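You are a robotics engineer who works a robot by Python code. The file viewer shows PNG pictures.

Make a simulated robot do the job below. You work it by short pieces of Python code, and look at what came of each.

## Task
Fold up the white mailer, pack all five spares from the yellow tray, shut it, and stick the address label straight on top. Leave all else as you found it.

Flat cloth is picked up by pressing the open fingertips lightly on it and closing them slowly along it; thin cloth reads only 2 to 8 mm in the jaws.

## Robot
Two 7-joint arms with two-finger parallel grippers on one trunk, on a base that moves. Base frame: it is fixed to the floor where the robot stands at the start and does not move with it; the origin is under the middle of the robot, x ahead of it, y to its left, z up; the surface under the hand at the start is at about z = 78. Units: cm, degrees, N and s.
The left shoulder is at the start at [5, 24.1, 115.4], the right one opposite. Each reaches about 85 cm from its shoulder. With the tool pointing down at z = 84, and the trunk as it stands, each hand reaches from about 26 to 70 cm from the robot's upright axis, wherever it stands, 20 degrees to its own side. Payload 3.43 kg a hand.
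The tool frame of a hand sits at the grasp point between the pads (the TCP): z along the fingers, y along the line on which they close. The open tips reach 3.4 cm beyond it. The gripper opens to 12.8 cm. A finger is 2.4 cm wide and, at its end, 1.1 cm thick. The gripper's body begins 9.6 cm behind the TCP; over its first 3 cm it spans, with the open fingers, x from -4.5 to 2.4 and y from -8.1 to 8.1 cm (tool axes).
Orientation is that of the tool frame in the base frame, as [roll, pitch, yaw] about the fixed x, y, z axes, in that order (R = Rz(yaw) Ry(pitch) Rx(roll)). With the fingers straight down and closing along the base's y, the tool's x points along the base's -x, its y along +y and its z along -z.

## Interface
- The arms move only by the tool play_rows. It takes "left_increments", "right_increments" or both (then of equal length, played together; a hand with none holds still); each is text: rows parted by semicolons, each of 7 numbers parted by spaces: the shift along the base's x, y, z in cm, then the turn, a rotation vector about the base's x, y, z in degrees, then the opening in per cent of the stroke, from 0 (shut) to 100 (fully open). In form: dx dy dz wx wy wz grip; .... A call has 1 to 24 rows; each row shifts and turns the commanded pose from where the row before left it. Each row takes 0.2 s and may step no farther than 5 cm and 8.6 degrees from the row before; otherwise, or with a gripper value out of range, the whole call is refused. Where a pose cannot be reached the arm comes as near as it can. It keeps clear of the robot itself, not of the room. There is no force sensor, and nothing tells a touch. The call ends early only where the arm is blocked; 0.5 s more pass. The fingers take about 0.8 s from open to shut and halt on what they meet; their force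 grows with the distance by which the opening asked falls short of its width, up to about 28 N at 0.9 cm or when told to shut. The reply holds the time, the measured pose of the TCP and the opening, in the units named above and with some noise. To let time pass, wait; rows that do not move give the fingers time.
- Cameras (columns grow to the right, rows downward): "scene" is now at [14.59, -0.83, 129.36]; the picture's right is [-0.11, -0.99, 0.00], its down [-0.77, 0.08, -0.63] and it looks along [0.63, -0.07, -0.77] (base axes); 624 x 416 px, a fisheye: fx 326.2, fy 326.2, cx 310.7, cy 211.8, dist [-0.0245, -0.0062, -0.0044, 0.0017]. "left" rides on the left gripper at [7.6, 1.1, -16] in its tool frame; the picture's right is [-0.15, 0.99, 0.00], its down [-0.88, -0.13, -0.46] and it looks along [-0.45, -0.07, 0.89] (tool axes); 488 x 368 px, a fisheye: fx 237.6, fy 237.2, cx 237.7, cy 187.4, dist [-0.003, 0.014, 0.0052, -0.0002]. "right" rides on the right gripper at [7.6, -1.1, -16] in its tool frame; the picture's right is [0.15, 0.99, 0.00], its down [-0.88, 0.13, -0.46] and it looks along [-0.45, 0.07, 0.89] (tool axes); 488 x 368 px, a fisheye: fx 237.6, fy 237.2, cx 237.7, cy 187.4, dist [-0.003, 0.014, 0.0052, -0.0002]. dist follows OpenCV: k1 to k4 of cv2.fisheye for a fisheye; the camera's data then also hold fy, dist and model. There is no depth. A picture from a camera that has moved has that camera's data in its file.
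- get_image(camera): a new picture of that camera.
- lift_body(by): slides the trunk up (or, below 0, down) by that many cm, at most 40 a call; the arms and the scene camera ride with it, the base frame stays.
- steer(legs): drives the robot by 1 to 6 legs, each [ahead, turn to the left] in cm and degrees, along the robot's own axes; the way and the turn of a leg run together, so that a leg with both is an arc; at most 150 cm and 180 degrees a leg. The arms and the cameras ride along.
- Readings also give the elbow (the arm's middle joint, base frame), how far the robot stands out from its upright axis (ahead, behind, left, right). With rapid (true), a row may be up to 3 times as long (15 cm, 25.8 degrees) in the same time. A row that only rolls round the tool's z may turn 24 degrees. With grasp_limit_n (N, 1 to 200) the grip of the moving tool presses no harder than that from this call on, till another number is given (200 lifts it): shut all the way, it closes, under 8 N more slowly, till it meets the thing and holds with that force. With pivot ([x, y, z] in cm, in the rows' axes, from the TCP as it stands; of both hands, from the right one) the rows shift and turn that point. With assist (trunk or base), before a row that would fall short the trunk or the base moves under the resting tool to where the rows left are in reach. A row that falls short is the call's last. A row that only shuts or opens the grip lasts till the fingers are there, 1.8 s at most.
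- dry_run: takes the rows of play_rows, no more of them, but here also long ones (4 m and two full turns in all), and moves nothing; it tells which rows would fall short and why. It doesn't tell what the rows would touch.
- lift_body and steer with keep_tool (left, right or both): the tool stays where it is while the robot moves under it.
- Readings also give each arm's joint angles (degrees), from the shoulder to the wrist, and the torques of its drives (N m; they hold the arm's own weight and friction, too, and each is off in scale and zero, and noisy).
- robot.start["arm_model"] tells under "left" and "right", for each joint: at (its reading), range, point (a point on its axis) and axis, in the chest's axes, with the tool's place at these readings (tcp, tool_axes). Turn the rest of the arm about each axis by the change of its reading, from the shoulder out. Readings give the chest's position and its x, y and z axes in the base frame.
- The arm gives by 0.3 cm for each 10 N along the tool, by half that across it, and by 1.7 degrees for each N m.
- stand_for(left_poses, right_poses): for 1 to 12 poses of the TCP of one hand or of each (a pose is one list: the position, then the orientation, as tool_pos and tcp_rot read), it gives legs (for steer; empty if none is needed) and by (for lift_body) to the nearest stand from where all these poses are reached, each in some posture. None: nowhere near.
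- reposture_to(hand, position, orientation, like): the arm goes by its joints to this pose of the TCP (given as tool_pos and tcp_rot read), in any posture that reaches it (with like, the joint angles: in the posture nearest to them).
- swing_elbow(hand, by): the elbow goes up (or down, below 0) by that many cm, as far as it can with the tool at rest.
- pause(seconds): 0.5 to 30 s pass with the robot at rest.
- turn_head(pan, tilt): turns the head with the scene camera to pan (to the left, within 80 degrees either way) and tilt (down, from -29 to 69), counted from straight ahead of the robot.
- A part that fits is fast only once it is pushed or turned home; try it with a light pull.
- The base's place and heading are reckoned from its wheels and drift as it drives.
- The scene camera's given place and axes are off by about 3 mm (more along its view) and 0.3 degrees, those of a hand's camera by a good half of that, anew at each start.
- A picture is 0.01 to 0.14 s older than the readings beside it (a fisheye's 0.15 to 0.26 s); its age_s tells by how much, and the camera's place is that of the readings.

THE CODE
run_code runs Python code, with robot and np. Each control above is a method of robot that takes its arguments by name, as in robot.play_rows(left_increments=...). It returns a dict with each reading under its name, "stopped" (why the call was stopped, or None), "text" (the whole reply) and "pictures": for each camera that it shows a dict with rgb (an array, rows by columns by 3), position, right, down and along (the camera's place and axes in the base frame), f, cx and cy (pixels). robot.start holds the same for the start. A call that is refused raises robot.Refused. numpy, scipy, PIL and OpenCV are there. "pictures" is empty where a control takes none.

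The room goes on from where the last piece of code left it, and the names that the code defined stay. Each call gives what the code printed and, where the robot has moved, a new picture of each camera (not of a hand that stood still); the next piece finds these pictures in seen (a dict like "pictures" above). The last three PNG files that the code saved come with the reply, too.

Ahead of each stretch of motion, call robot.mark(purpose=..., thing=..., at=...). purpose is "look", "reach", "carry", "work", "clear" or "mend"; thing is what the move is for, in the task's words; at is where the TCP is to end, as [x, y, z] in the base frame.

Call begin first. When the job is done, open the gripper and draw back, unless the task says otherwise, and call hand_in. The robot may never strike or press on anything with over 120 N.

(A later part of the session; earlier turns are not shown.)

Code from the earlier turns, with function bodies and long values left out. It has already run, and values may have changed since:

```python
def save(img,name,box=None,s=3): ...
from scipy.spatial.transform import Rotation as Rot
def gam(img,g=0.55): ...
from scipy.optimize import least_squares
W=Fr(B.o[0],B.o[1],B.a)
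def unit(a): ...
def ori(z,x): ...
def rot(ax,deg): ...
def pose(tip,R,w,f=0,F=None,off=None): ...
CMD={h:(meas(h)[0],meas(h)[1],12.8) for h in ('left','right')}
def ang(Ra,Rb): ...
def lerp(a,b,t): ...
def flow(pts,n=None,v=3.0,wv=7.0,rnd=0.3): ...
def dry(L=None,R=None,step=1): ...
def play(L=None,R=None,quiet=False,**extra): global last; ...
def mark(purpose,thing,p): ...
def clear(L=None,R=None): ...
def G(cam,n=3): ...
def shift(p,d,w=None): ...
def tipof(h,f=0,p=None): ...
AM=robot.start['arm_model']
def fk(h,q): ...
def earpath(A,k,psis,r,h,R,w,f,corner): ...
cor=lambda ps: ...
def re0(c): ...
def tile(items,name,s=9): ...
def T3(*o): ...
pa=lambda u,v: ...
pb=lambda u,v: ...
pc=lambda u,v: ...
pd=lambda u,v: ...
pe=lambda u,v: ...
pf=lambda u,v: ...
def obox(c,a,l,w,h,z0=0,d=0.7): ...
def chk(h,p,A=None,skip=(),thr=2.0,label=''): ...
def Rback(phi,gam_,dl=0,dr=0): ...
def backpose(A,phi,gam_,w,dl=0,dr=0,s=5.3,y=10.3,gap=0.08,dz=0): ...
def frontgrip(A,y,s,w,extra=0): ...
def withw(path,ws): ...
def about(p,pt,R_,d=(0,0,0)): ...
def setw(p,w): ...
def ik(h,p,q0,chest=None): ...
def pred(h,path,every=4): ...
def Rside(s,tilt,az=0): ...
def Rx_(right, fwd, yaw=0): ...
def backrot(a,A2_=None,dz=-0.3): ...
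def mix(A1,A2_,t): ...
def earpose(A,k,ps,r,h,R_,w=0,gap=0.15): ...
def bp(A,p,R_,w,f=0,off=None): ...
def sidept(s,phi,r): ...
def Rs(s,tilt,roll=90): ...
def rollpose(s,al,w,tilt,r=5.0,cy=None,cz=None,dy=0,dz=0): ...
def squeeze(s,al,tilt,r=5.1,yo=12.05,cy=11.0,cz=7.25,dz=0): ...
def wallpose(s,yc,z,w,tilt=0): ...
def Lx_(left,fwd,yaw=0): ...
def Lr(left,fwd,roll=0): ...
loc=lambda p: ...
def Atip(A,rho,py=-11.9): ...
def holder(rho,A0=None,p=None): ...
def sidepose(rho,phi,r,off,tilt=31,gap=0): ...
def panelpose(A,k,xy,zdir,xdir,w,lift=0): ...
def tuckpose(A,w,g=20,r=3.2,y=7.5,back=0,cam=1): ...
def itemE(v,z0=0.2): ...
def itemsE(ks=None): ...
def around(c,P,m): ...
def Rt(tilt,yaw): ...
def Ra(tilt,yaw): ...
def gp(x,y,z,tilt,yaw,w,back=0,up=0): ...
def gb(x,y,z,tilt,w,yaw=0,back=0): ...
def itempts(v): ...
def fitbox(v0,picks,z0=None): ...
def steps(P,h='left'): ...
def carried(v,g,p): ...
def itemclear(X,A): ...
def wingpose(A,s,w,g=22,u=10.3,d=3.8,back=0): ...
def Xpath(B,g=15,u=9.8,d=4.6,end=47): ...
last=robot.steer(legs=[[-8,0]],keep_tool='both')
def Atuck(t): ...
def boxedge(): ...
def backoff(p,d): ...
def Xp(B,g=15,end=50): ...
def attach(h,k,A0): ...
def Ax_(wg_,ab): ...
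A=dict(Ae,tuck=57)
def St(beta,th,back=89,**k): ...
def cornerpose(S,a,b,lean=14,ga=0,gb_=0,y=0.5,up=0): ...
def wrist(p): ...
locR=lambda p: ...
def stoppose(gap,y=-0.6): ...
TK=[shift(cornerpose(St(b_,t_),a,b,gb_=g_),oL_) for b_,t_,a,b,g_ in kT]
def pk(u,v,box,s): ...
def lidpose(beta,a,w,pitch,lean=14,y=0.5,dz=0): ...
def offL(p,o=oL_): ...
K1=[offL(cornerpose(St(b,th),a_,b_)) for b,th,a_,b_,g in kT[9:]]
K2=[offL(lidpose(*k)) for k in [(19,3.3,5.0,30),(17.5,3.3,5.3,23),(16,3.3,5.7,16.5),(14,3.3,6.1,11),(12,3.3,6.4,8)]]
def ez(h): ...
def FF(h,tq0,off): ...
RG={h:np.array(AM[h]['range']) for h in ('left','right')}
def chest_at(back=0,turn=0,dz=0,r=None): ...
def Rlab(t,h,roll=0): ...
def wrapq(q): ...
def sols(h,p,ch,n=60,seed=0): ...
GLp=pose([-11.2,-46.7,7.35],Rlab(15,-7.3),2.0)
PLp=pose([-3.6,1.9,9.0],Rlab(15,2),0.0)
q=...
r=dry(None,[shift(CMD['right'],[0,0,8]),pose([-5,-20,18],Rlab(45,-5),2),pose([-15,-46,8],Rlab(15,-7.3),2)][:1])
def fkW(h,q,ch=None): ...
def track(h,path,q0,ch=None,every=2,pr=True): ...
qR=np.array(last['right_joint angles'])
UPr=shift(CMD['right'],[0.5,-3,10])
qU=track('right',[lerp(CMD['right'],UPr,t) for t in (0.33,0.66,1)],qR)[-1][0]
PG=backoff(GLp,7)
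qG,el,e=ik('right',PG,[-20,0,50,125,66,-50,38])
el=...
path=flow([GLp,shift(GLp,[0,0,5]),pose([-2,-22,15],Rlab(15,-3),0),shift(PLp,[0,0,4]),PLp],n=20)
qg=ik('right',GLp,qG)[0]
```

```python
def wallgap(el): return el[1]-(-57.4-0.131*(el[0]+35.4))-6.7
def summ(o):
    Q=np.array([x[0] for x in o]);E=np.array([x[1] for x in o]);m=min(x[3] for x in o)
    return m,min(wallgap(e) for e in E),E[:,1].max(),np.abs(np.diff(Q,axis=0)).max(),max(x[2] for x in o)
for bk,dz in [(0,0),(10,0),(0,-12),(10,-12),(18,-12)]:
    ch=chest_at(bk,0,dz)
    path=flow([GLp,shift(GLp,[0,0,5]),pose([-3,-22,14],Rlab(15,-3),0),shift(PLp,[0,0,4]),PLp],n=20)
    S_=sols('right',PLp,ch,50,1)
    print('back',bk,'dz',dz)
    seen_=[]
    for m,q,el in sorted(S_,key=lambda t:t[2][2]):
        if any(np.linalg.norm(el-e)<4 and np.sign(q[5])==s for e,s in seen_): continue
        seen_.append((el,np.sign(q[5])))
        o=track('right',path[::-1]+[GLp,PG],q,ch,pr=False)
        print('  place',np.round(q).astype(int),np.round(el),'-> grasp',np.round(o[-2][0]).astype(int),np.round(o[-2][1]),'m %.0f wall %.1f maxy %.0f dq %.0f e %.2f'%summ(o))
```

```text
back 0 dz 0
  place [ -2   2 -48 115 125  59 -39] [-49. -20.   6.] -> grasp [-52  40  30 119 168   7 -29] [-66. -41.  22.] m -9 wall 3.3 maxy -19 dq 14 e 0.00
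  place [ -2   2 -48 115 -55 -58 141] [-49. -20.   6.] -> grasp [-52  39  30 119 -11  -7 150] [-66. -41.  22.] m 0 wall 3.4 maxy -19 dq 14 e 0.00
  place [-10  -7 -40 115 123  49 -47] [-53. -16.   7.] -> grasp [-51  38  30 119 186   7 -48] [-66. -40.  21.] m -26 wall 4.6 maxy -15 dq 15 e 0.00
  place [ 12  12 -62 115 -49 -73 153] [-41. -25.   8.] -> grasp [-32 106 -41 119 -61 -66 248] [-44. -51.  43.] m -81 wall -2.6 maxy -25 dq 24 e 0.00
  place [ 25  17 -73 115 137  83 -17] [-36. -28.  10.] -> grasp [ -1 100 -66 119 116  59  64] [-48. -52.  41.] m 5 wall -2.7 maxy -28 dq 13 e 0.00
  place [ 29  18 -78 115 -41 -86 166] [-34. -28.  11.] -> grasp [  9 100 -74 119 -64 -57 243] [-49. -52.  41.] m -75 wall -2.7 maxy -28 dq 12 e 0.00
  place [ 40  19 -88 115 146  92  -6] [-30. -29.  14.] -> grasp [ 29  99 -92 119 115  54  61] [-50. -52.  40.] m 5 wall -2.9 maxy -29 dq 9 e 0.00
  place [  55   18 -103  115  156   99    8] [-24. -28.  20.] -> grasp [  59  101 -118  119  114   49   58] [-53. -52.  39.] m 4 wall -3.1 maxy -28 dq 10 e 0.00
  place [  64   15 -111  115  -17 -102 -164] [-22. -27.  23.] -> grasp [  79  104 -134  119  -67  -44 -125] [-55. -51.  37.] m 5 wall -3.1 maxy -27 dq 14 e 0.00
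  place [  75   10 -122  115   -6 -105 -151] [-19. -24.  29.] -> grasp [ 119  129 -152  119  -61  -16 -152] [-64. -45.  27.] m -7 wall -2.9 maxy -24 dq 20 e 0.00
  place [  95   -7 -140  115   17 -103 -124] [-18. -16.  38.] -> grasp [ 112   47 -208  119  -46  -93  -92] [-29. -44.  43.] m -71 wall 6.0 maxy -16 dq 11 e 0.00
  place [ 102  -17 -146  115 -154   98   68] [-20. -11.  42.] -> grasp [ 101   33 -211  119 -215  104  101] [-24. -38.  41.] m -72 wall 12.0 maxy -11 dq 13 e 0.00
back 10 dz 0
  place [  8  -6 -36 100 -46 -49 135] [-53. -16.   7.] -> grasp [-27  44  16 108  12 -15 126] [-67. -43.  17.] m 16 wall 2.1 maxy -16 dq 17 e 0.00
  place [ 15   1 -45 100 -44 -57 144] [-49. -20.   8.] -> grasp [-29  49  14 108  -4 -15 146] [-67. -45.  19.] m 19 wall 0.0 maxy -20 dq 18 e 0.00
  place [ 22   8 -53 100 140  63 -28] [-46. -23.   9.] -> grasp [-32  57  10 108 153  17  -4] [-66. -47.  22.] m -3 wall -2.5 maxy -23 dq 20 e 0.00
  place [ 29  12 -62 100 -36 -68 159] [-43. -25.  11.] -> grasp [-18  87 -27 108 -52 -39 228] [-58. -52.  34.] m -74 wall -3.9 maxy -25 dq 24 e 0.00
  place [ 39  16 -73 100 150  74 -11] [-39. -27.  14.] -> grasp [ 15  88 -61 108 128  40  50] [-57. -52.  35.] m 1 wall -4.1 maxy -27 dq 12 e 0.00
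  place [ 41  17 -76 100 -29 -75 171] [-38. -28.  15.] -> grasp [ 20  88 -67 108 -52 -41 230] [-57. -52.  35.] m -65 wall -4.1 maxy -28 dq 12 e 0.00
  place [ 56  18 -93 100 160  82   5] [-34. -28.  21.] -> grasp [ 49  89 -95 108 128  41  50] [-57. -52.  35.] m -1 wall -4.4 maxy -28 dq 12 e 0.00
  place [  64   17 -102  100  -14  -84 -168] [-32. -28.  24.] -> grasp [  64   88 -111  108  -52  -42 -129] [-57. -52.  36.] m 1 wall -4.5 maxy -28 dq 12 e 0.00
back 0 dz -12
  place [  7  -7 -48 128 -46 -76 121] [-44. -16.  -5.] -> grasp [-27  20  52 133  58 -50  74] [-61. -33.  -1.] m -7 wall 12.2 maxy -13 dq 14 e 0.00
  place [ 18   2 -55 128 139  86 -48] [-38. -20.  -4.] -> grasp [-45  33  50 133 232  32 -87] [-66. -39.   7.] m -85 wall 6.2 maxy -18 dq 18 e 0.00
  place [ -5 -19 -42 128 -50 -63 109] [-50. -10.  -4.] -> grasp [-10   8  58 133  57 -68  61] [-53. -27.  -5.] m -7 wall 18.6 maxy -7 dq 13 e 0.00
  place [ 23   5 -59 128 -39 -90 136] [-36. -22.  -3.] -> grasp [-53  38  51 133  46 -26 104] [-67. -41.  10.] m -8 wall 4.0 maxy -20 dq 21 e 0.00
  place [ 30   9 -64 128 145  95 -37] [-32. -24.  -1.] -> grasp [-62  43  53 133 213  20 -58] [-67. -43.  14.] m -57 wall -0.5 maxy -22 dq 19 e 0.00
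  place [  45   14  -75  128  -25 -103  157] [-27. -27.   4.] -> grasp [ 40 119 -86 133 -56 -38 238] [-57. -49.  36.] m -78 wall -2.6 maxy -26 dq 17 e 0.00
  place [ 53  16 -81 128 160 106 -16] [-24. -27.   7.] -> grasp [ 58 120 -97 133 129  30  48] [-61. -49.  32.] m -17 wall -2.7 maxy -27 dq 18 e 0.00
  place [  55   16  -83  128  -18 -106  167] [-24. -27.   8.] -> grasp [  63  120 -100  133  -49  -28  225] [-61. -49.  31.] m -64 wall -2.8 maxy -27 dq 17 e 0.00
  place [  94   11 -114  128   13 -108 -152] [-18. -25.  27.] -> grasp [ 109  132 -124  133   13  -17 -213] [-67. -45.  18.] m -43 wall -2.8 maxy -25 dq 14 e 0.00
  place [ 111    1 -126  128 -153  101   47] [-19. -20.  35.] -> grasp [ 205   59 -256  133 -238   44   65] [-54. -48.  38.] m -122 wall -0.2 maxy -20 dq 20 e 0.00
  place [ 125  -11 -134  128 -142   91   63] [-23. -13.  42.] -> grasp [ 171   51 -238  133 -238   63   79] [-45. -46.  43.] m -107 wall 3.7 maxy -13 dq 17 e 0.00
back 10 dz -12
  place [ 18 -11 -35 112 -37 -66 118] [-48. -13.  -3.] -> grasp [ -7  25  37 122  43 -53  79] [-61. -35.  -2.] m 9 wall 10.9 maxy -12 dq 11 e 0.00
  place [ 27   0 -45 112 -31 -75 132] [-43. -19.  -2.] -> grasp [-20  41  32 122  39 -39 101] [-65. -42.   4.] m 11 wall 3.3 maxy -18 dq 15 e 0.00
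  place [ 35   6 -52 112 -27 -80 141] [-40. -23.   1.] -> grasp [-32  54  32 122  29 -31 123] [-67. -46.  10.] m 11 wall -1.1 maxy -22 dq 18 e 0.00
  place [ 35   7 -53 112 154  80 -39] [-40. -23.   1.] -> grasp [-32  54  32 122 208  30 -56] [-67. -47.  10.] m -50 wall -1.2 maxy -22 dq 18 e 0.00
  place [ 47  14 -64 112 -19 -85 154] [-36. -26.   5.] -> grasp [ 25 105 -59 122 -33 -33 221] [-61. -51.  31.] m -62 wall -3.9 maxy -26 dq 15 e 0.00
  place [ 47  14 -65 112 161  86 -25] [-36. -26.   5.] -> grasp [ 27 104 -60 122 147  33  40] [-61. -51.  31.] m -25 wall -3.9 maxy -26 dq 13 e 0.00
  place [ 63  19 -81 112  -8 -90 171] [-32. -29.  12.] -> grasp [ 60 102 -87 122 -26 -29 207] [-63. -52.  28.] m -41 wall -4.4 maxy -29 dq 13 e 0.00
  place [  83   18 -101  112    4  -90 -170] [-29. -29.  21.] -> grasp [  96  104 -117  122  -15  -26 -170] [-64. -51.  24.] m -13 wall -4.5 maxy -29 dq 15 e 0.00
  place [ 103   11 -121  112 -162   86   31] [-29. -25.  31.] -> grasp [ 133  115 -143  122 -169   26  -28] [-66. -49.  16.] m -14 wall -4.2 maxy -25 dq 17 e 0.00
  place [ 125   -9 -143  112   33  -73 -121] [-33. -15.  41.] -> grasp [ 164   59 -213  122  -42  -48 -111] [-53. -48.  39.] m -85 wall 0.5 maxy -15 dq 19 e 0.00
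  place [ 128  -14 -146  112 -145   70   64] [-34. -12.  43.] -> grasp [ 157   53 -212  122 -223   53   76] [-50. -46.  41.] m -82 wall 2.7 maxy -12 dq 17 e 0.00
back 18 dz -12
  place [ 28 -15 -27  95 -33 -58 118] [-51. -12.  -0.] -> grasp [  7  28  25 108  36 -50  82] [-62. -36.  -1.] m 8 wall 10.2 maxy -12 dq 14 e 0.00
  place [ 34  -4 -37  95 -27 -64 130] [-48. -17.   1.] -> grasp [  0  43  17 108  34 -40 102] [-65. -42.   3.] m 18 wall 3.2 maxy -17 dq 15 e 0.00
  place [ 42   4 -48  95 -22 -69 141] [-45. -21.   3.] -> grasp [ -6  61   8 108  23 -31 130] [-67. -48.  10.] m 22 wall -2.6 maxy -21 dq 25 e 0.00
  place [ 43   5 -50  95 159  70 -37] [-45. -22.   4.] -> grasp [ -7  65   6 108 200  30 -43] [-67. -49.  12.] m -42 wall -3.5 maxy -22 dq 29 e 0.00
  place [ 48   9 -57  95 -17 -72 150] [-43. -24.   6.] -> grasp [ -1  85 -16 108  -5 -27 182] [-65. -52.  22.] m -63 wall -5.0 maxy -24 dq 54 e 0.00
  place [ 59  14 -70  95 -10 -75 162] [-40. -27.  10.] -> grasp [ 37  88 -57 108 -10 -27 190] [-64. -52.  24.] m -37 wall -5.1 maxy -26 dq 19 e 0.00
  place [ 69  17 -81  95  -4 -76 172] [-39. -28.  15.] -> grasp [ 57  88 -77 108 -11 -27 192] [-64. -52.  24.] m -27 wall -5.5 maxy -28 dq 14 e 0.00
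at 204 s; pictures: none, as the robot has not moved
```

```python
def jl(h,qa,qb,n=11,pr=True,ch=None):
    out=[]
    p0=fkW(h,qa,ch)[0][0];p1=fkW(h,qb,ch)[0][0];d=unit(p1-p0)
    for t in np.linspace(0,1,n):
        p,el,wr=fkW(h,qa+(qb-qa)*t,ch);Rl=W.R.T@p[1];v=p[0]-p0;dev=np.linalg.norm(v-np.clip(v@d,0,np.linalg.norm(p1-p0))*d)
        out.append((p,el,wr,dev))
        if pr: print('%.1f'%t,'tip',np.round(tipof(h,0,p),1),'elb',np.round(el,1),'wr',np.round(wr,1),'z',np.round(Rl[:,2],2),'y',np.round(Rl[:,1],2),'dev %.0f'%dev)
    return out
qa=ik('right',shift(GLp,[0,0,6]),[-25,6,46,125,60,-45,50])[0];qb=ik('right',shift(PLp,[0,0,6]),[5,8,-52,120,-50,-65,145])[0]
print(np.round(qa),np.round(qb));o=jl('right',qa,qb)
# follow the same tool path by rows
o2=track('right',[x[0] for x in jl('right',qa,qb,21,False)],qa)
```

```text
[-23.   9.  50. 127.  61. -49.  57.] [  8.   3. -53. 123. -48. -73. 136.]
0.0 tip [-11.2 -46.7  13.4] elb [-59.4 -26.9   8.8] wr [-37.1 -43.4  20.3] z [ 0.96 -0.12 -0.26] y [ 0.26 -0.03  0.97] dev 0
0.1 tip [ -7.9 -41.2   9.5] elb [-57.7 -26.4   8.1] wr [-33.2 -40.   19. ] z [ 0.94 -0.05 -0.35] y [ 0.35 -0.08  0.93] dev 5
0.2 tip [ -5.3 -35.6   6.5] elb [-56.  -25.8   7.6] wr [-29.7 -35.9  18.1] z [ 0.9   0.01 -0.43] y [ 0.43 -0.11  0.9 ] dev 8
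0.3 tip [ -3.4 -29.9   4.6] elb [-54.3 -25.2   7.1] wr [-26.9 -31.4  17.8] z [ 0.87  0.06 -0.49] y [ 0.49 -0.11  0.86] dev 10
0.4 tip [ -2.  -24.4   3.5] elb [-52.6 -24.5   6.8] wr [-24.7 -26.6  17.9] z [ 0.84  0.08 -0.53] y [ 0.54 -0.09  0.84] dev 11
0.5 tip [ -1.1 -19.2   3.4] elb [-51.  -23.9   6.5] wr [-23.4 -21.5  18.4] z [ 0.83  0.09 -0.56] y [ 0.56 -0.06  0.83] dev 12
0.6 tip [ -0.6 -14.4   4.1] elb [-49.4 -23.2   6.4] wr [-23.  -16.5  19.1] z [ 0.83  0.07 -0.55] y [ 0.56 -0.04  0.83] dev 11
0.7 tip [ -0.5 -10.    5.7] elb [-47.8 -22.6   6.4] wr [-23.4 -11.5  20. ] z [ 0.85  0.06 -0.53] y [ 0.53 -0.01  0.85] dev 10
0.8 tip [-0.9 -5.8  8.2] elb [-46.4 -22.    6.4] wr [-24.7  -6.9  20.8] z [ 0.88  0.04 -0.47] y [0.47 0.01 0.88] dev 7
0.9 tip [-1.9 -1.8 11.3] elb [-44.9 -21.4   6.6] wr [-26.8  -2.6  21.5] z [ 0.92  0.03 -0.38] y [0.38 0.02 0.93] dev 4
1.0 tip [-3.6  1.9 15. ] elb [-43.6 -20.9   6.8] wr [-29.7   1.   22. ] z [ 0.97  0.03 -0.26] y [0.26 0.01 0.97] dev 0
0 [-23   9  50 127  61 -49  57] elb [-59.4 -26.9   8.8] m 17 e 0.000 tip [-11.2 -46.7  13.4]
2 [-19   7  41 127  51 -53  63] elb [-57.1 -25.6   7.8] m 17 e 0.000 tip [ -7.9 -41.2   9.5]
4 [-14   3  32 126  40 -57  68] elb [-54.8 -23.6   7. ] m 18 e 0.000 tip [ -5.3 -35.6   6.5]
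6 [-11  -1  24 126  29 -60  71] elb [-52.7 -20.9   6.5] m 18 e 0.000 tip [ -3.4 -29.9   4.6]
8 [ -8  -6  16 125  19 -63  74] elb [-51.2 -17.8   6.5] m 17 e 0.000 tip [ -2.  -24.4   3.5]
10 [ -7 -12   9 125   8 -63  75] elb [-50.3 -14.4   7. ] m 11 e 0.000 tip [ -1.1 -19.2   3.4]
12 [ -7 -18   2 124  -3 -62  77] elb [-50.3 -11.    7.9] m 5 e 0.000 tip [ -0.6 -14.4   4.1]
14 [ -9 -24  -6 124 -14 -58  78] elb [-51.2  -7.7   9.2] m -1 e 0.000 tip [ -0.5 -10.    5.7]
16 [-13 -30 -14 124 -24 -51  80] elb [-53.1  -4.9  11. ] m -7 e 0.000 tip [-0.9 -5.8  8.2]
18 [-20 -34 -22 123 -35 -42  83] elb [-55.7  -2.7  13. ] m -11 e 0.000 tip [-1.9 -1.8 11.3]
20 [-29 -37 -31 123 -45 -30  89] elb [-58.9  -1.1  15.4] m -14 e 0.000 tip [-3.6  1.9 15. ]
at 204 s; pictures: none, as the robot has not moved
```

```python
def carry(mx,mz,mt,my,tG=15,tP=15):
    g=pose([-11.2,-46.7,7.35],Rlab(tG,-7.3),0);p=pose([-3.6,1.9,9.0],Rlab(tP,2),0.0)
    return g,flow([g,shift(g,[0,0,4]),pose([mx,-32,mz],Rlab(mt,my),0),pose([mx,-12,mz],Rlab(mt,my),0),shift(p,[0,0,4]),p],n=20)
for bk,dz in [(0,0),(10,0),(10,-10)]:
  ch=chest_at(bk,0,dz)
  S_=[s for s in sols('right',GLp,ch,60,2) if s[1][5]<0 and s[2][2]<25]
  s=min(S_,key=lambda s:abs(s[2][1]+35));print('back',bk,dz,np.round(s[1]),np.round(s[2]))
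  for mx,mz,mt,my in [(-3,14,15,-3),(-11,14,15,-3),(4,14,15,-3),(-3,24,15,-3),(-3,14,0,-3),(-3,14,35,-3),(-3,14,15,25),(-3,14,15,-25)]:
    g,path=carry(mx,mz,mt,my);o=track('right',path,s[1],ch,pr=False)
    print('   ',(mx,mz,mt,my),np.round(o[-1][0]).astype(int),np.round(o[-1][1]),'m %.0f wall %.1f maxy %.0f dq %.0f e %.2f'%summ(o))
```

```text
back 0 0 [-42.  26.  34. 119.  61. -16.  68.] [-66. -35.  16.]
    (-3, 14, 15, -3) [-32 -39 -23 115 -38 -17  83] [-60.  -0.  16.] m -17 wall 11.8 maxy 0 dq 7 e 0.00
    (-11, 14, 15, -3) [-35 -45 -21 115 -22 -14  62] [-60.   2.  19.] m -25 wall 11.8 maxy 3 dq 7 e 0.00
    (4, 14, 15, -3) [-30 -35 -24 115 -46 -20  94] [-60.  -2.  15.] m -13 wall 11.8 maxy -2 dq 8 e 0.00
    (-3, 24, 15, -3) [ -9  -6 -41 115 -57 -50 134] [-52. -16.   7.] m -4 wall 11.8 maxy -16 dq 10 e 0.00
    (-3, 14, 0, -3) [-37 -49 -19 115  -5 -13  42] [-59.   3.  21.] m -30 wall 11.8 maxy 4 dq 6 e 0.00
    (-3, 14, 35, -3) [  2   5 -52 115 -54 -63 144] [-47. -22.   6.] m 5 wall 11.8 maxy -21 dq 11 e 0.00
    (-3, 14, 15, 25) [-27 -31 -26 115 -50 -23 102] [-59.  -4.  13.] m -8 wall 1.1 maxy -4 dq 18 e 0.00
    (-3, 14, 15, -25) [-31 -39 -23 115 -40 -17  85] [-60.  -1.  16.] m -45 wall 11.8 maxy 8 dq 15 e 0.00
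back 10 0 [-19.  27.  26. 108.  45. -25.  77.] [-66. -36.  11.]
    (-3, 14, 15, -3) [ -5 -33 -14 100 -43 -27  99] [-59.  -3.  12.] m -10 wall 11.1 maxy -3 dq 6 e 0.00
    (-11, 14, 15, -3) [ -6 -37 -11 100 -40 -24  92] [-59.  -2.  13.] m -15 wall 11.1 maxy -1 dq 7 e 0.00
    (4, 14, 15, -3) [ -4 -32 -15 100 -44 -28 101] [-59.  -4.  11.] m -9 wall 11.0 maxy -4 dq 6 e 0.00
    (-3, 24, 15, -3) [  5 -11 -31 100 -48 -45 129] [-55. -14.   7.] m 11 wall 11.0 maxy -13 dq 7 e 0.00
    (-3, 14, 0, -3) [ -8 -50  -1 100 -19 -17  58] [-60.   3.  17.] m -30 wall 11.1 maxy 4 dq 6 e 0.00
    (-3, 14, 35, -3) [ 11  -3 -40 100 -45 -53 139] [-51. -18.   7.] m 20 wall 11.1 maxy -18 dq 9 e 0.00
    (-3, 14, 15, 25) [ -3 -27 -19 100 -46 -32 109] [-58.  -6.  10.] m -4 wall 3.2 maxy -6 dq 16 e 0.00
    (-3, 14, 15, -25) [ -6 -36 -12 100 -41 -25  94] [-59.  -2.  13.] m -28 wall 11.1 maxy 3 dq 13 e 0.00
back 10 -10 [-10.  25.  35. 120.  43. -47.  80.] [-62. -35.   0.]
    (-3, 14, 15, -3) [ 15 -12 -34 110 -38 -62 119] [-50. -13.  -1.] m 9 wall 10.9 maxy -12 dq 6 e 0.00
    (-11, 14, 15, -3) [ 14 -13 -34 110 -39 -62 118] [-50. -13.  -1.] m 0 wall 10.9 maxy -12 dq 8 e 0.00
    (4, 14, 15, -3) [ 14 -13 -34 110 -39 -62 118] [-50. -13.  -1.] m 8 wall 10.9 maxy -12 dq 6 e 0.00
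    (-3, 24, 15, -3) [ 28   4 -49 110 -31 -75 138] [-43. -21.   1.] m 15 wall 10.7 maxy -21 dq 7 e 0.00
    (-3, 14, 0, -3) [ -2 -43 -16 110 -40 -39  84] [-58.   1.   5.] m -22 wall 11.1 maxy 2 dq 6 e 0.00
    (-3, 14, 35, -3) [ 33   7 -53 110 -28 -77 143] [-41. -23.   2.] m 14 wall 9.8 maxy -22 dq 8 e 0.00
    (-3, 14, 15, 25) [ 16 -10 -36 110 -38 -64 121] [-49. -14.  -1.] m 12 wall 6.7 maxy -14 dq 14 e 0.00
    (-3, 14, 15, -25) [ 14 -13 -34 110 -39 -61 118] [-50. -13.  -1.] m 6 wall 11.3 maxy -11 dq 12 e 0.00
at 204 s; pictures: none, as the robot has not moved
```

```python
import time
def fkq(h,Q):
    """vectorised: Q (n,7) -> tcp (n,3) in W, R (n,3,3) in W, joint points, axes"""
    m=AM[h];n=len(Q);Rc=W.R.T@np.array(last['chest axes']).T;pc=W.l(np.array(last['chest position']))
    Rm=np.tile(Rc,(n,1,1));t=np.tile(pc,(n,1));P=[];Ax=[]
    for j,(a0,p,ax) in enumerate(zip(m['at'],m['point'],m['axis'])):
        p=np.array(p);ax=unit(ax);P.append(Rm@p+t);Ax.append(Rm@ax)
        Rj=Rot.from_rotvec(np.radians(Q[:,j]-a0)[:,None]*ax).as_matrix();t=t+np.einsum('nij,nj->ni',Rm,p-Rj@p);Rm=Rm@Rj
    return Rm@np.array(m['tcp'])+t,Rm@np.array(m['tool_axes']).T,np.stack(P,1),np.stack(Ax,1)
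def nullv(x,P,Ax):
    J=np.concatenate([np.cross(Ax,x[:,None]-P)/30,Ax],2).transpose(0,2,1)
    v=np.stack([(-1)**j*np.linalg.det(np.delete(J,j,2)) for j in range(7)],1)
    return v/np.linalg.norm(v,axis=1)[:,None],np.linalg.norm(v,axis=1)
PG=backoff(GLp,6)
qG,el,e=ik('right',PG,[-38,10,45,125,72,-32,48]);print(np.round(qG),el)
def solve(qa,qb,lam,N=24,Q0=None,free_end=True):
    Q0=np.linspace(qa,qb,N+1)[1:] if Q0 is None else Q0
    pG=W.l(PG[0]);RGw=W.R.T@PG[1]
    def f(v):
        Q=np.vstack([qa,v.reshape(N,7)]);dQ=np.diff(Q,axis=0);x,R_,P,Ax=fkq('right',Q)
        xm,Rm,Pm,Am=fkq('right',(Q[1:]+Q[:-1])/2);nv,mu=nullv(xm,Pm,Am)
        tip=x+3.4*R_[:,:,2];el=P[:,3]
        dR=np.degrees(Rot.from_matrix(R_[1:]@R_[:-1].transpose(0,2,1)).as_rotvec())
        pos=lambda a:np.maximum(a,0)
        zmin=np.interp(np.arange(N+1),[0,N*0.75,N],[14,14,8])
        return np.r_[dQ.ravel()*0.25,lam*(nv*dQ).sum(1),np.diff(tip,axis=0).ravel()*1.2,dR.ravel()*0.5,np.diff(dQ,2-1,axis=0).ravel()*0.5,
            20*(x[-1]-pG),10*np.degrees(Rot.from_matrix(R_[-1]@RGw.T).as_rotvec()),3*pos(-31-el[-1,1]),3*pos(el[-1,1]+24),
            3*pos(-40-el[:,1]),3*pos(el[:,1]+20),3*pos(zmin-tip[:,2]),3*pos(tip[:,0]-10),3*pos(tip[:,1]-0),
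            2*pos(RG['right'][:,0]+12-Q).ravel(),2*pos(Q-RG['right'][:,1]+10).ravel(),2*pos(Q[-1,5]+15)]
    s=least_squares(f,Q0.ravel(),max_nfev=60);return s.x.reshape(N,7),s.cost
t0=time.time();Q=None
for lam in (0,1,4):
    Q,c=solve(qU,qG,lam,Q0=Q);x,R_,P,Ax=fkq('right',np.vstack([qU,Q]));tip=x+3.4*R_[:,:,2]
    nv,mu=nullv(x[1:],P[1:],Ax[1:])
    print('lam',lam,'cost %.0f'%c,'len %.0f'%np.linalg.norm(np.diff(tip,axis=0),axis=1).sum(),'null sum %.0f'%(nv*np.diff(np.vstack([qU,Q]),axis=0)).sum(),'t %.0f'%(time.time()-t0))
    for i in range(0,25,3): print('  ',np.round(np.vstack([qU,Q])[i]).astype(int),'tip',np.round(tip[i]),'elb',np.round(P[i,3]),'z',np.round(R_[i,:,2],2),'x',np.round(R_[i,:,0],2))
```

```text
[-42.   9.  46. 126.  80. -31.  43.] [-68.34 -26.89  13.96]
lam 0 cost 532 len 54 null sum 1 t 20
   [  96   13 -101   46  -60   72   26] tip [10. -0. 15.] elb [-18. -26.  40.] z [ 0.06  0.41 -0.91] x [1.   0.04 0.09]
   [ 79  29 -80  50 -50  71  28] tip [ 8. -4. 14.] elb [-21. -34.  32.] z [ 0.02  0.79 -0.62] x [ 0.96 -0.19 -0.21]
   [ 56  38 -58  57 -38  68  31] tip [ 6. -8. 14.] elb [-27. -39.  24.] z [ 0.14  0.97 -0.22] x [ 0.81 -0.24 -0.54]
   [ 31  41 -38  65 -22  63  35] tip [  4. -12.  14.] elb [-35. -40.  17.] z [0.37 0.92 0.15] x [ 0.6  -0.11 -0.8 ]
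   [  7  40 -22  79  -5  53  39] tip [  1. -18.  14.] elb [-44. -40.  14.] z [0.62 0.69 0.37] x [ 0.37  0.15 -0.91]
   [-15  37  -8  96  14  40  41] tip [ -2. -25.  14.] elb [-53. -39.  13.] z [0.84 0.38 0.39] x [ 0.19  0.46 -0.87]
   [-32  32   6 112  34  24  43] tip [ -6. -32.  14.] elb [-61. -37.  14.] z [0.97 0.1  0.24] x [ 0.09  0.74 -0.66]
   [-44  25  22 124  57   4  45] tip [-10. -39.  11.] elb [-67. -34.  16.] z [ 1.   -0.08 -0.02] x [ 0.07  0.93 -0.35]
   [-51  17  42 126  81 -19  48] tip [-17. -46.   9.] elb [-71. -31.  18.] z [ 0.96 -0.12 -0.26] x [ 0.13  0.99 -0.  ]
lam 1 cost 554 len 55 null sum 2 t 39
   [  96   13 -101   46  -60   72   26] tip [10. -0. 15.] elb [-18. -26.  40.] z [ 0.06  0.41 -0.91] x [1.   0.04 0.09]
   [ 81  28 -86  50 -43  65  25] tip [10. -2. 14.] elb [-21. -33.  33.] z [ 0.08  0.8  -0.59] x [ 0.96 -0.22 -0.18]
   [ 60  38 -70  57 -24  56  23] tip [ 9. -6. 14.] elb [-26. -38.  25.] z [ 0.25  0.95 -0.17] x [ 0.8  -0.31 -0.51]
   [ 37  41 -53  68  -3  48  20] tip [  8. -10.  14.] elb [-33. -40.  19.] z [0.5  0.85 0.18] x [ 0.59 -0.18 -0.79]
   [ 13  41 -35  83  18  39  17] tip [  5. -15.  14.] elb [-42. -40.  14.] z [0.74 0.58 0.35] x [ 0.36  0.09 -0.93]
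   [ -9  38 -17 100  36  29  17] tip [  1. -22.  14.] elb [-51. -39.  12.] z [0.9  0.29 0.32] x [ 0.17  0.42 -0.89]
   [-27  30   3 115  53  15  20] tip [ -3. -30.  14.] elb [-59. -36.  13.] z [0.98 0.06 0.18] x [ 0.08  0.73 -0.68]
   [-40  20  23 124  68  -3  30] tip [ -9. -38.  11.] elb [-66. -32.  14.] z [ 1.   -0.07 -0.04] x [ 0.06  0.93 -0.36]
   [-51  17  42 126  81 -19  48] tip [-17. -46.   9.] elb [-71. -31.  18.] z [ 0.96 -0.12 -0.26] x [ 0.13  0.99 -0.  ]
lam 4 cost 557 len 55 null sum -5 t 47
   [  96   13 -101   46  -60   72   26] tip [10. -0. 15.] elb [-18. -26.  40.] z [ 0.06  0.41 -0.91] x [1.   0.04 0.09]
   [ 81  28 -88  51 -42  62  26] tip [10. -2. 14.] elb [-21. -34.  33.] z [ 0.1   0.8  -0.58] x [ 0.96 -0.24 -0.17]
   [ 61  38 -73  60 -22  51  23] tip [10. -5. 14.] elb [-26. -38.  26.] z [ 0.29  0.94 -0.17] x [ 0.79 -0.34 -0.5 ]
   [ 38  42 -55  71   0  42  18] tip [ 9. -8. 14.] elb [-33. -40.  19.] z [0.55 0.82 0.16] x [ 0.56 -0.22 -0.8 ]
   [ 14  41 -36  86  21  33  13] tip [  6. -14.  14.] elb [-41. -40.  14.] z [0.77 0.56 0.3 ] x [ 0.32  0.06 -0.94]
   [ -8  37 -16 102  39  23  13] tip [  2. -22.  14.] elb [-51. -39.  12.] z [0.92 0.3  0.27] x [ 0.14  0.4  -0.91]
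   [-26  29   4 117  56  10  17] tip [ -3. -30.  14.] elb [-59. -36.  12.] z [0.99 0.08 0.14] x [ 0.04  0.72 -0.69]
   [-40  20  24 124  69  -5  29] tip [ -9. -38.  11.] elb [-66. -32.  14.] z [ 1.   -0.06 -0.05] x [ 0.04  0.93 -0.37]
   [-51  17  42 126  81 -19  48] tip [-17. -46.   9.] elb [-71. -31.  18.] z [ 0.96 -0.12 -0.26] x [ 0.13  0.99 -0.  ]
at 204 s; pictures: none, as the robot has not moved
```

```python
HP=np.array([[a,b,c] for a in (-4.5,2.4) for b in (-7,7) for c in (-15,-9.6)]+[[10.3,b,c] for b in (-3.1,0.7) for c in (-19.8,-15.3)]+[[0,0,3.4]])
def solve2(qa,lam,N=24,Q0=None,wr=0.9,nf=50):
    pG=W.l(PG[0]);RGw=W.R.T@PG[1];pos=lambda a:np.maximum(a,0)
    def f(v):
        Q=np.vstack([qa,v.reshape(N,7)]);dQ=np.diff(Q,axis=0);x,R_,P,Ax=fkq('right',Q)
        xm,Rm,Pm,Am=fkq('right',(Q[1:]+Q[:-1])/2);nv,mu=nullv(xm,Pm,Am)
        tip=x+3.4*R_[:,:,2];el=P[:,3];wr_=P[:,5]
        dR=np.degrees(Rot.from_matrix(R_[1:]@R_[:-1].transpose(0,2,1)).as_rotvec())
        H=x[:,None]+np.einsum('nij,kj->nki',R_,HP)
        hz=np.interp(H[...,0],[-30,-19,-12],[0,6,13])
        arm=np.stack([el+(wr_-el)*t for t in (0,0.33,0.66,1)],1);az=np.interp(arm[...,0],[-42,-30,-18],[0,12,20])
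        sheet=pos(H[...,0]-np.interp(H[...,1],[-45,-16,-10],[7,11,22]))
        return np.r_[dQ.ravel()*0.25,lam*(nv*dQ).sum(1),np.diff(tip,axis=0).ravel()*1.2,dR.ravel()*wr,np.diff(dQ,axis=0).ravel()*0.5,
            20*(x[-1]-pG),10*np.degrees(Rot.from_matrix(R_[-1]@RGw.T).as_rotvec()),3*pos(-31-el[-1,1]),3*pos(el[-1,1]+24),
            3*pos(-41-el[:,1]),3*pos(el[:,1]+20),3*pos(hz-H[...,2]).ravel(),3*pos(az-arm[...,2]).ravel(),2*sheet[1:].ravel(),3*pos(tip[:,1]-0),
            2*pos(RG['right'][:,0]+12-Q).ravel(),2*pos(Q-RG['right'][:,1]+10).ravel(),2*pos(Q[-1,5]+15)]
    s=least_squares(f,Q0.ravel(),max_nfev=nf);return s.x.reshape(N,7),s.cost
def rep(Q):
    QQ=np.vstack([qU,Q]);x,R_,P,Ax=fkq('right',QQ);tip=x+3.4*R_[:,:,2];nv,mu=nullv(x[1:],P[1:],Ax[1:])
    print('len %.0f'%np.linalg.norm(np.diff(tip,axis=0),axis=1).sum(),'rot %.0f'%np.degrees(Rot.from_matrix(R_[1:]@R_[:-1].transpose(0,2,1)).magnitude()).sum(),'null abs sum %.0f'%np.abs((nv*np.diff(QQ,axis=0)).sum(1)).sum())
    for i in range(0,len(QQ),2): print('  ',np.round(QQ[i]).astype(int),'tip',np.round(tip[i]),'elb',np.round(P[i,3]),'wr',np.round(P[i,5]),'z',np.round(R_[i,:,2],2),'x',np.round(R_[i,:,0],2))
t0=time.time();Q2,c=solve2(qU,4,Q0=Q);print(c,time.time()-t0);rep(Q2)
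```

```text
1424.3322014267535 22.22534966468811
len 78 rot 246 null abs sum 8
   [  96   13 -101   46  -60   72   26] tip [10. -0. 15.] elb [-18. -26.  40.] wr [  8. -11.  40.] z [ 0.06  0.41 -0.91] x [1.   0.04 0.09]
   [ 91  33 -94  72 -51  60  34] tip [ 3.  0. 17.] elb [-22. -36.  38.] wr [  3. -19.  36.] z [ 0.02  0.69 -0.72] x [ 0.99 -0.09 -0.05]
   [ 81  44 -86  81 -37  52  34] tip [ 1.  0. 20.] elb [-25. -41.  34.] wr [ -0. -24.  32.] z [ 0.05  0.89 -0.45] x [ 0.95 -0.18 -0.25]
   [ 68  45 -76  80 -21  48  29] tip [ 3.  0. 23.] elb [-27. -41.  29.] wr [ -1. -26.  26.] z [ 0.14  0.98 -0.13] x [ 0.87 -0.19 -0.46]
   [ 53  45 -64  86  -4  40  23] tip [ 3.  0. 26.] elb [-30. -41.  24.] wr [ -4. -25.  21.] z [0.28 0.95 0.17] x [ 0.76 -0.1  -0.65]
   [ 36  45 -49  99  11  29  17] tip [ 2. -1. 30.] elb [-34. -41.  19.] wr [-10. -23.  20.] z [0.43 0.81 0.39] x [ 0.62  0.04 -0.78]
   [ 16  43 -31 115  24  19  13] tip [-1. -6. 33.] elb [-41. -41.  15.] wr [-17. -23.  20.] z [0.59 0.65 0.48] x [ 0.47  0.22 -0.86]
   [ -5  39 -15 124  34  15  14] tip [ -4. -12.  31.] elb [-49. -40.  13.] wr [-23. -25.  18.] z [0.74 0.48 0.48] x [ 0.3   0.4  -0.86]
   [-20  31  -3 129  42  13  16] tip [ -5. -19.  28.] elb [-56. -37.  12.] wr [-28. -27.  16.] z [0.86 0.29 0.42] x [ 0.18  0.59 -0.79]
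   [-31  23   8 132  50   7  21] tip [ -7. -26.  23.] elb [-62. -33.  12.] wr [-32. -29.  16.] z [0.95 0.11 0.29] x [ 0.1   0.76 -0.64]
   [-38  16  20 134  59  -2  29] tip [ -9. -33.  19.] elb [-66. -30.  13.] wr [-36. -32.  16.] z [ 0.99 -0.02  0.12] x [ 0.07  0.89 -0.45]
   [-44  14  31 132  68 -11  40] tip [-12. -39.  14.] elb [-68. -29.  15.] wr [-39. -37.  16.] z [ 0.99 -0.1  -0.07] x [ 0.08  0.97 -0.23]
   [-51  18  42 126  81 -18  49] tip [-17. -46.   9.] elb [-71. -31.  18.] wr [-43. -43.  16.] z [ 0.96 -0.12 -0.26] x [ 0.13  0.99 -0.  ]
at 204 s; pictures: none, as the robot has not moved
```

```python
UPr=shift(CMD['right'],[0.8,-3.5,7])
UProws=[shift(CMD['right'],[0.5,-0.4,2.0]),shift(CMD['right'],[0.8,-1.8,4.6]),UPr]
qU=track('right',UProws,qR,pr=False)[-1][0]
def solve2(qa,lam,N=24,Q0=None,wr=0.9,nf=60):
    pG=W.l(PG[0]);RGw=W.R.T@PG[1];pos=lambda a:np.maximum(a,0)
    ymax=np.interp(np.arange(N+1),[0,4],[0,-7])
    def f(v):
        Q=np.vstack([qa,v.reshape(N,7)]);dQ=np.diff(Q,axis=0);x,R_,P,Ax=fkq('right',Q)
        xm,Rm,Pm,Am=fkq('right',(Q[1:]+Q[:-1])/2);nv,mu=nullv(xm,Pm,Am)
        tip=x+3.4*R_[:,:,2];el=P[:,3];wr_=P[:,5]
        dR=np.degrees(Rot.from_matrix(R_[1:]@R_[:-1].transpose(0,2,1)).as_rotvec())
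        H=x[:,None]+np.einsum('nij,kj->nki',R_,HP)
        hz=np.interp(H[...,0],[-30,-19,-12],[0,6,11.5])
        arm=np.stack([el+(wr_-el)*t for t in (0,0.33,0.66,1)],1);az=np.interp(arm[...,0],[-42,-30,-18],[0,10,17])
        sheet=pos(H[...,0]-np.interp(H[...,1],[-45,-18,-12],[7,11,22]))
        return np.r_[dQ.ravel()*0.25,lam*(nv*dQ).sum(1),np.diff(tip,axis=0).ravel()*1.2,dR.ravel()*wr,np.diff(dQ,axis=0).ravel()*0.7,
            20*(x[-1]-pG),10*np.degrees(Rot.from_matrix(R_[-1]@RGw.T).as_rotvec()),3*pos(-31-el[-1,1]),3*pos(el[-1,1]+24),
            4*pos(-42-el[:,1]),3*pos(el[:,1]+20),3*pos(hz-H[...,2]).ravel(),3*pos(az-arm[...,2]).ravel(),2*sheet[1:].ravel(),3*pos(tip[:,1]-ymax),
            2*pos(RG['right'][:,0]+12-Q).ravel(),2*pos(Q-RG['right'][:,1]+10).ravel(),2*pos(Q[-1,5]+15)]
    s=least_squares(f,Q0.ravel(),max_nfev=nf);return s.x.reshape(N,7),s.cost
t0=time.time();Q3,c=solve2(qU,5,Q0=Q2);print(c,time.time()-t0);rep(Q3)
```

```text
1482.8049914336063 29.508967876434326
len 82 rot 247 null abs sum 7
   [  93   13 -101   45  -60   70   24] tip [10. -1. 12.] elb [-18. -26.  39.] wr [  8. -12.  37.] z [ 0.06  0.41 -0.91] x [1.   0.04 0.09]
   [ 87  35 -96  71 -52  60  29] tip [ 3. -3. 11.] elb [-22. -37.  36.] wr [  3. -21.  32.] z [ 0.01  0.66 -0.75] x [ 1.   -0.08 -0.05]
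   [ 76  48 -89  77 -38  54  27] tip [ 2. -6. 12.] elb [-27. -42.  32.] wr [ -1. -29.  26.] z [ 0.09  0.85 -0.52] x [ 0.94 -0.25 -0.24]
   [ 65  49 -79  74 -22  50  24] tip [ 5. -7. 15.] elb [-29. -43.  29.] wr [ -1. -32.  22.] z [ 0.22  0.94 -0.24] x [ 0.83 -0.31 -0.46]
   [ 55  48 -69  75  -5  44  22] tip [ 8. -7. 20.] elb [-30. -42.  25.] wr [ -3. -32.  19.] z [0.38 0.92 0.05] x [ 0.72 -0.26 -0.64]
   [ 44  47 -56  85  10  34  18] tip [ 9. -7. 26.] elb [-32. -42.  22.] wr [ -6. -29.  19.] z [0.53 0.8  0.28] x [ 0.61 -0.12 -0.79]
   [ 28  46 -39  98  25  23  14] tip [  7. -10.  30.] elb [-37. -42.  18.] wr [-11. -27.  19.] z [0.66 0.64 0.4 ] x [ 0.46  0.07 -0.88]
   [  9  44 -20 111  38  14  13] tip [  4. -16.  30.] elb [-43. -42.  15.] wr [-17. -28.  19.] z [0.78 0.47 0.42] x [ 0.31  0.29 -0.91]
   [ -9  37  -3 120  46   8  16] tip [  1. -22.  28.] elb [-51. -39.  13.] wr [-23. -30.  18.] z [0.88 0.31 0.36] x [ 0.17  0.51 -0.84]
   [-23  28  10 126  54   2  21] tip [ -2. -28.  24.] elb [-58. -36.  12.] wr [-28. -32.  17.] z [0.96 0.15 0.25] x [ 0.08  0.71 -0.7 ]
   [-33  21  22 129  61  -5  29] tip [ -6. -34.  19.] elb [-63. -33.  12.] wr [-33. -35.  16.] z [0.99 0.01 0.1 ] x [ 0.04  0.87 -0.49]
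   [-42  18  32 129  70 -12  39] tip [-11. -40.  14.] elb [-67. -31.  15.] wr [-38. -38.  16.] z [ 0.99 -0.08 -0.07] x [ 0.06  0.97 -0.25]
   [-51  18  42 126  81 -18  48] tip [-17. -46.   9.] elb [-71. -31.  18.] wr [-43. -43.  16.] z [ 0.96 -0.12 -0.26] x [ 0.13  0.99 -0.  ]
at 204 s; pictures: none, as the robot has not moved
```

```python
from scipy.interpolate import CubicSpline
QQ=np.vstack([qU,Q3]);sp=CubicSpline(np.arange(25),QQ)
ss=np.linspace(0,24,241);Pd=[fkW('right',sp(s))[0] for s in ss]
dd=np.r_[0,np.cumsum([max(np.linalg.norm(b[0]-a[0])/4.0,ang(a[1],b[1])/8.2) for a,b in zip(Pd[:-1],Pd[1:])])]
n=int(np.ceil(dd[-1]+0.5));wts=np.ones(n);wts[-1]=0.5
tt=np.cumsum(wts)/wts.sum()*dd[-1]
Rpath=[fkW('right',sp(np.interp(t,dd,ss)))[0] for t in tt]
Rpath=[(p[0],p[1],3.0*min(1,max(0,(i-18)/8))) for i,p in enumerate(Rpath)]
Rpath[-1]=(PG[0],PG[1],3.0)
Rall=UProws+Rpath
steps(Rall,'right')
def Rtop(lean=0,pitch=0,yaw=None):
    yaw=A['yaw'] if yaw is None else yaw;Rb=rot([0,0,1],yaw)
    yt=Rb@np.array([-np.cos(np.radians(pitch)),0,-np.sin(np.radians(pitch))]);ey=Rb[:,1]
    z=np.cross(yt,ey);z=z if z[2]<0 else -z
    z2=unit(z*np.cos(np.radians(lean))-ey*np.sin(np.radians(lean)));return np.stack([np.cross(yt,z2),yt,z2],1)
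HL=pose([0,13,18],Rtop(8,4),0)
Lall=flow([CMD['left'],shift(CMD['left'],[0,0.3,3.5]),HL],n=8)
steps(Lall);clear(Lall,Rall)
o=track('right',Rall,qR,every=3)
for dq in ([2,0,0,0,0,0,0],[0,2,-2,0,0,0,0],[0,-2,2,0,0,0,0],[0,3,3,0,0,0,0],[0,-3,-3,0,0,0,0]):
    o_=track('right',Rall,qR+dq,pr=False);print(np.round(o_[-1][0]),np.round(o_[-1][1]),'m %.0f wall %.1f maxy %.0f dq %.0f e %.2f'%summ(o_))
Sx_=St(0,90)
for i in range(0,len(Rall),2): chk('right',Rall[i],Sx_,thr=4,label=str(i))
dry(Lall,Rall)
```

```text
34 rows; max step 3.8 cm 8.1 deg
8 rows; max step 2.6 cm 1.3 deg
hand-hand [ 5.6  6.   7.   9.5 10.1 12.7 16.  17.9 18.1 18.  18.1 18.4 18.4 18.7 19.1 19.1 17.8 17.3 17.5 18.4 20.1 22.3 24.5 27.  29.7 32.5 35.5 38.3 41.1 44.2 47.4
 50.5 52.6 53.8] body over table L 18.0 R 5.6
0 [  89    8 -102   41  -61   65   24] elb [-17.9 -23.1  36.2] m 31 e 0.000 tip [9.7 2.5 7. ]
3 [ 91  22 -99  56 -57  66  26] elb [-19.4 -30.4  37.8] m 45 e 0.000 tip [ 7.5 -1.5 11.5]
6 [ 81  44 -92  77 -46  56  28] elb [-25.3 -40.6  33.8] m 55 e 0.000 tip [ 1.5 -5.1 11.5]
9 [ 70  49 -84  75 -29  52  25] elb [-28.2 -42.7  30.1] m 63 e 0.000 tip [ 3.1 -6.5 13.6]
12 [ 59  48 -73  73 -11  47  22] elb [-29.5 -42.5  26.6] m 68 e 0.000 tip [ 6.5 -6.6 18.1]
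15 [ 48  47 -60  81   6  37  19] elb [-31.5 -42.2  23.2] m 63 e 0.000 tip [ 8.5 -6.9 24.6]
18 [ 31  47 -42  97  25  24  14] elb [-36.  -42.3  19.1] m 47 e 0.000 tip [ 7.5 -9.6 29.5]
21 [  7  44 -18 113  42  14  11] elb [-44.1 -41.8  15. ] m 31 e 0.000 tip [  3.9 -16.2  30.4]
24 [-15  34   2 123  53   6  14] elb [-53.3 -38.3  12.2] m 21 e 0.000 tip [ -0.2 -24.   26.4]
27 [-30  23  18 128  62  -3  22] elb [-61.1 -33.5  11.9] m 16 e 0.000 tip [ -4.8 -32.1  20.7]
30 [-40  16  32 129  72 -14  35] elb [-66.6 -30.3  13.7] m 15 e 0.000 tip [-10.7 -40.   14.3]
33 [-49  15  43 126  81 -22  47] elb [-70.1 -30.1  16.7] m 17 e 0.000 tip [-16.9 -46.    8.9]
[-48.  15.  43. 126.  81. -23.  46.] [-70. -30.  17.] m 15 wall 7.7 maxy -23 dq 11 e 0.00
[-48.  14.  43. 126.  81. -24.  46.] [-70. -30.  16.] m 15 wall 7.7 maxy -23 dq 11 e 0.00
[-50.  16.  42. 126.  81. -20.  47.] [-70. -31.  17.] m 15 wall 7.9 maxy -23 dq 11 e 0.00
[-51.  17.  42. 126.  81. -19.  48.] [-71. -31.  18.] m 15 wall 8.0 maxy -23 dq 11 e 0.00
[-47.  13.  44. 126.  81. -25.  46.] [-70. -29.  16.] m 15 wall 7.6 maxy -23 dq 11 e 0.00
0 f: back 0.7 lid 0.7 | b: 
2 f:  | b: 
4 f: lid 3.4 | b: 
6 f: lid 3.2 | b: 
8 f:  | b: 
10 f:  | b: 
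12 f:  | b: 
14 f:  | b: 
16 f:  | b: 
18 f:  | b: 
20 f:  | b: 
22 f:  | b: 
24 f:  | b: 
26 f:  | b: 
28 f:  | b: 
30 f: disp 3.9 | b: 
32 f: disp 3.6 | b: 
every row is in reach
at 204 s; pictures: scene
```

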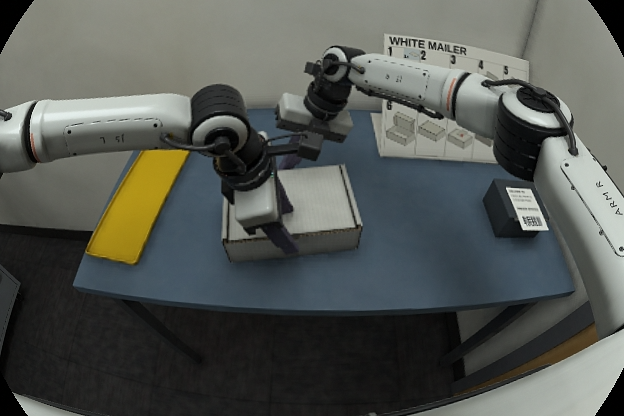

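```python
mark('clear','shut mailer',HL)
play(Lall,Rall[:8])
print(np.round(o[7][0]),np.round(o[7][1],1))
cs=G('scene');cl=G('left')
save(gam(cl['rgb'],0.8),'l.png',s=2)
save(gam(cs['rgb'],0.8),'s2.png',box=(200,130,400,290),s=5)
```

```text
left tip [-0.38 12.59 18.35] err [-0.38 -0.38  0.34] [-0.52 -0.07 -0.15] w 0.00/0.00 q [ 107   27 -102   83  -73   79  -35] tq [16.39 -1.5   6.54 -0.71 -0.07 -0.08  0.01] elb [-21.49  39.61  45.4 ]
right tip [ 1.46 -6.56 12.09] err [-0.16 -0.39  0.14] [-0.26 -0.43 -0.37] w 0.02/0.00 q [ 79  48 -92  79 -40  53  28] tq [13.55 -0.28  5.08 -0.31  0.72 -0.14  0.13] elb [-27.08 -42.5   32.59]
t 206.2 stopped None chest z 115.25
[ 78.  47. -90.  77. -40.  54.  27.] [-26.7 -42.   32.6]
at 206 s; pictures: scene, right, left, l.png, s2.png
```

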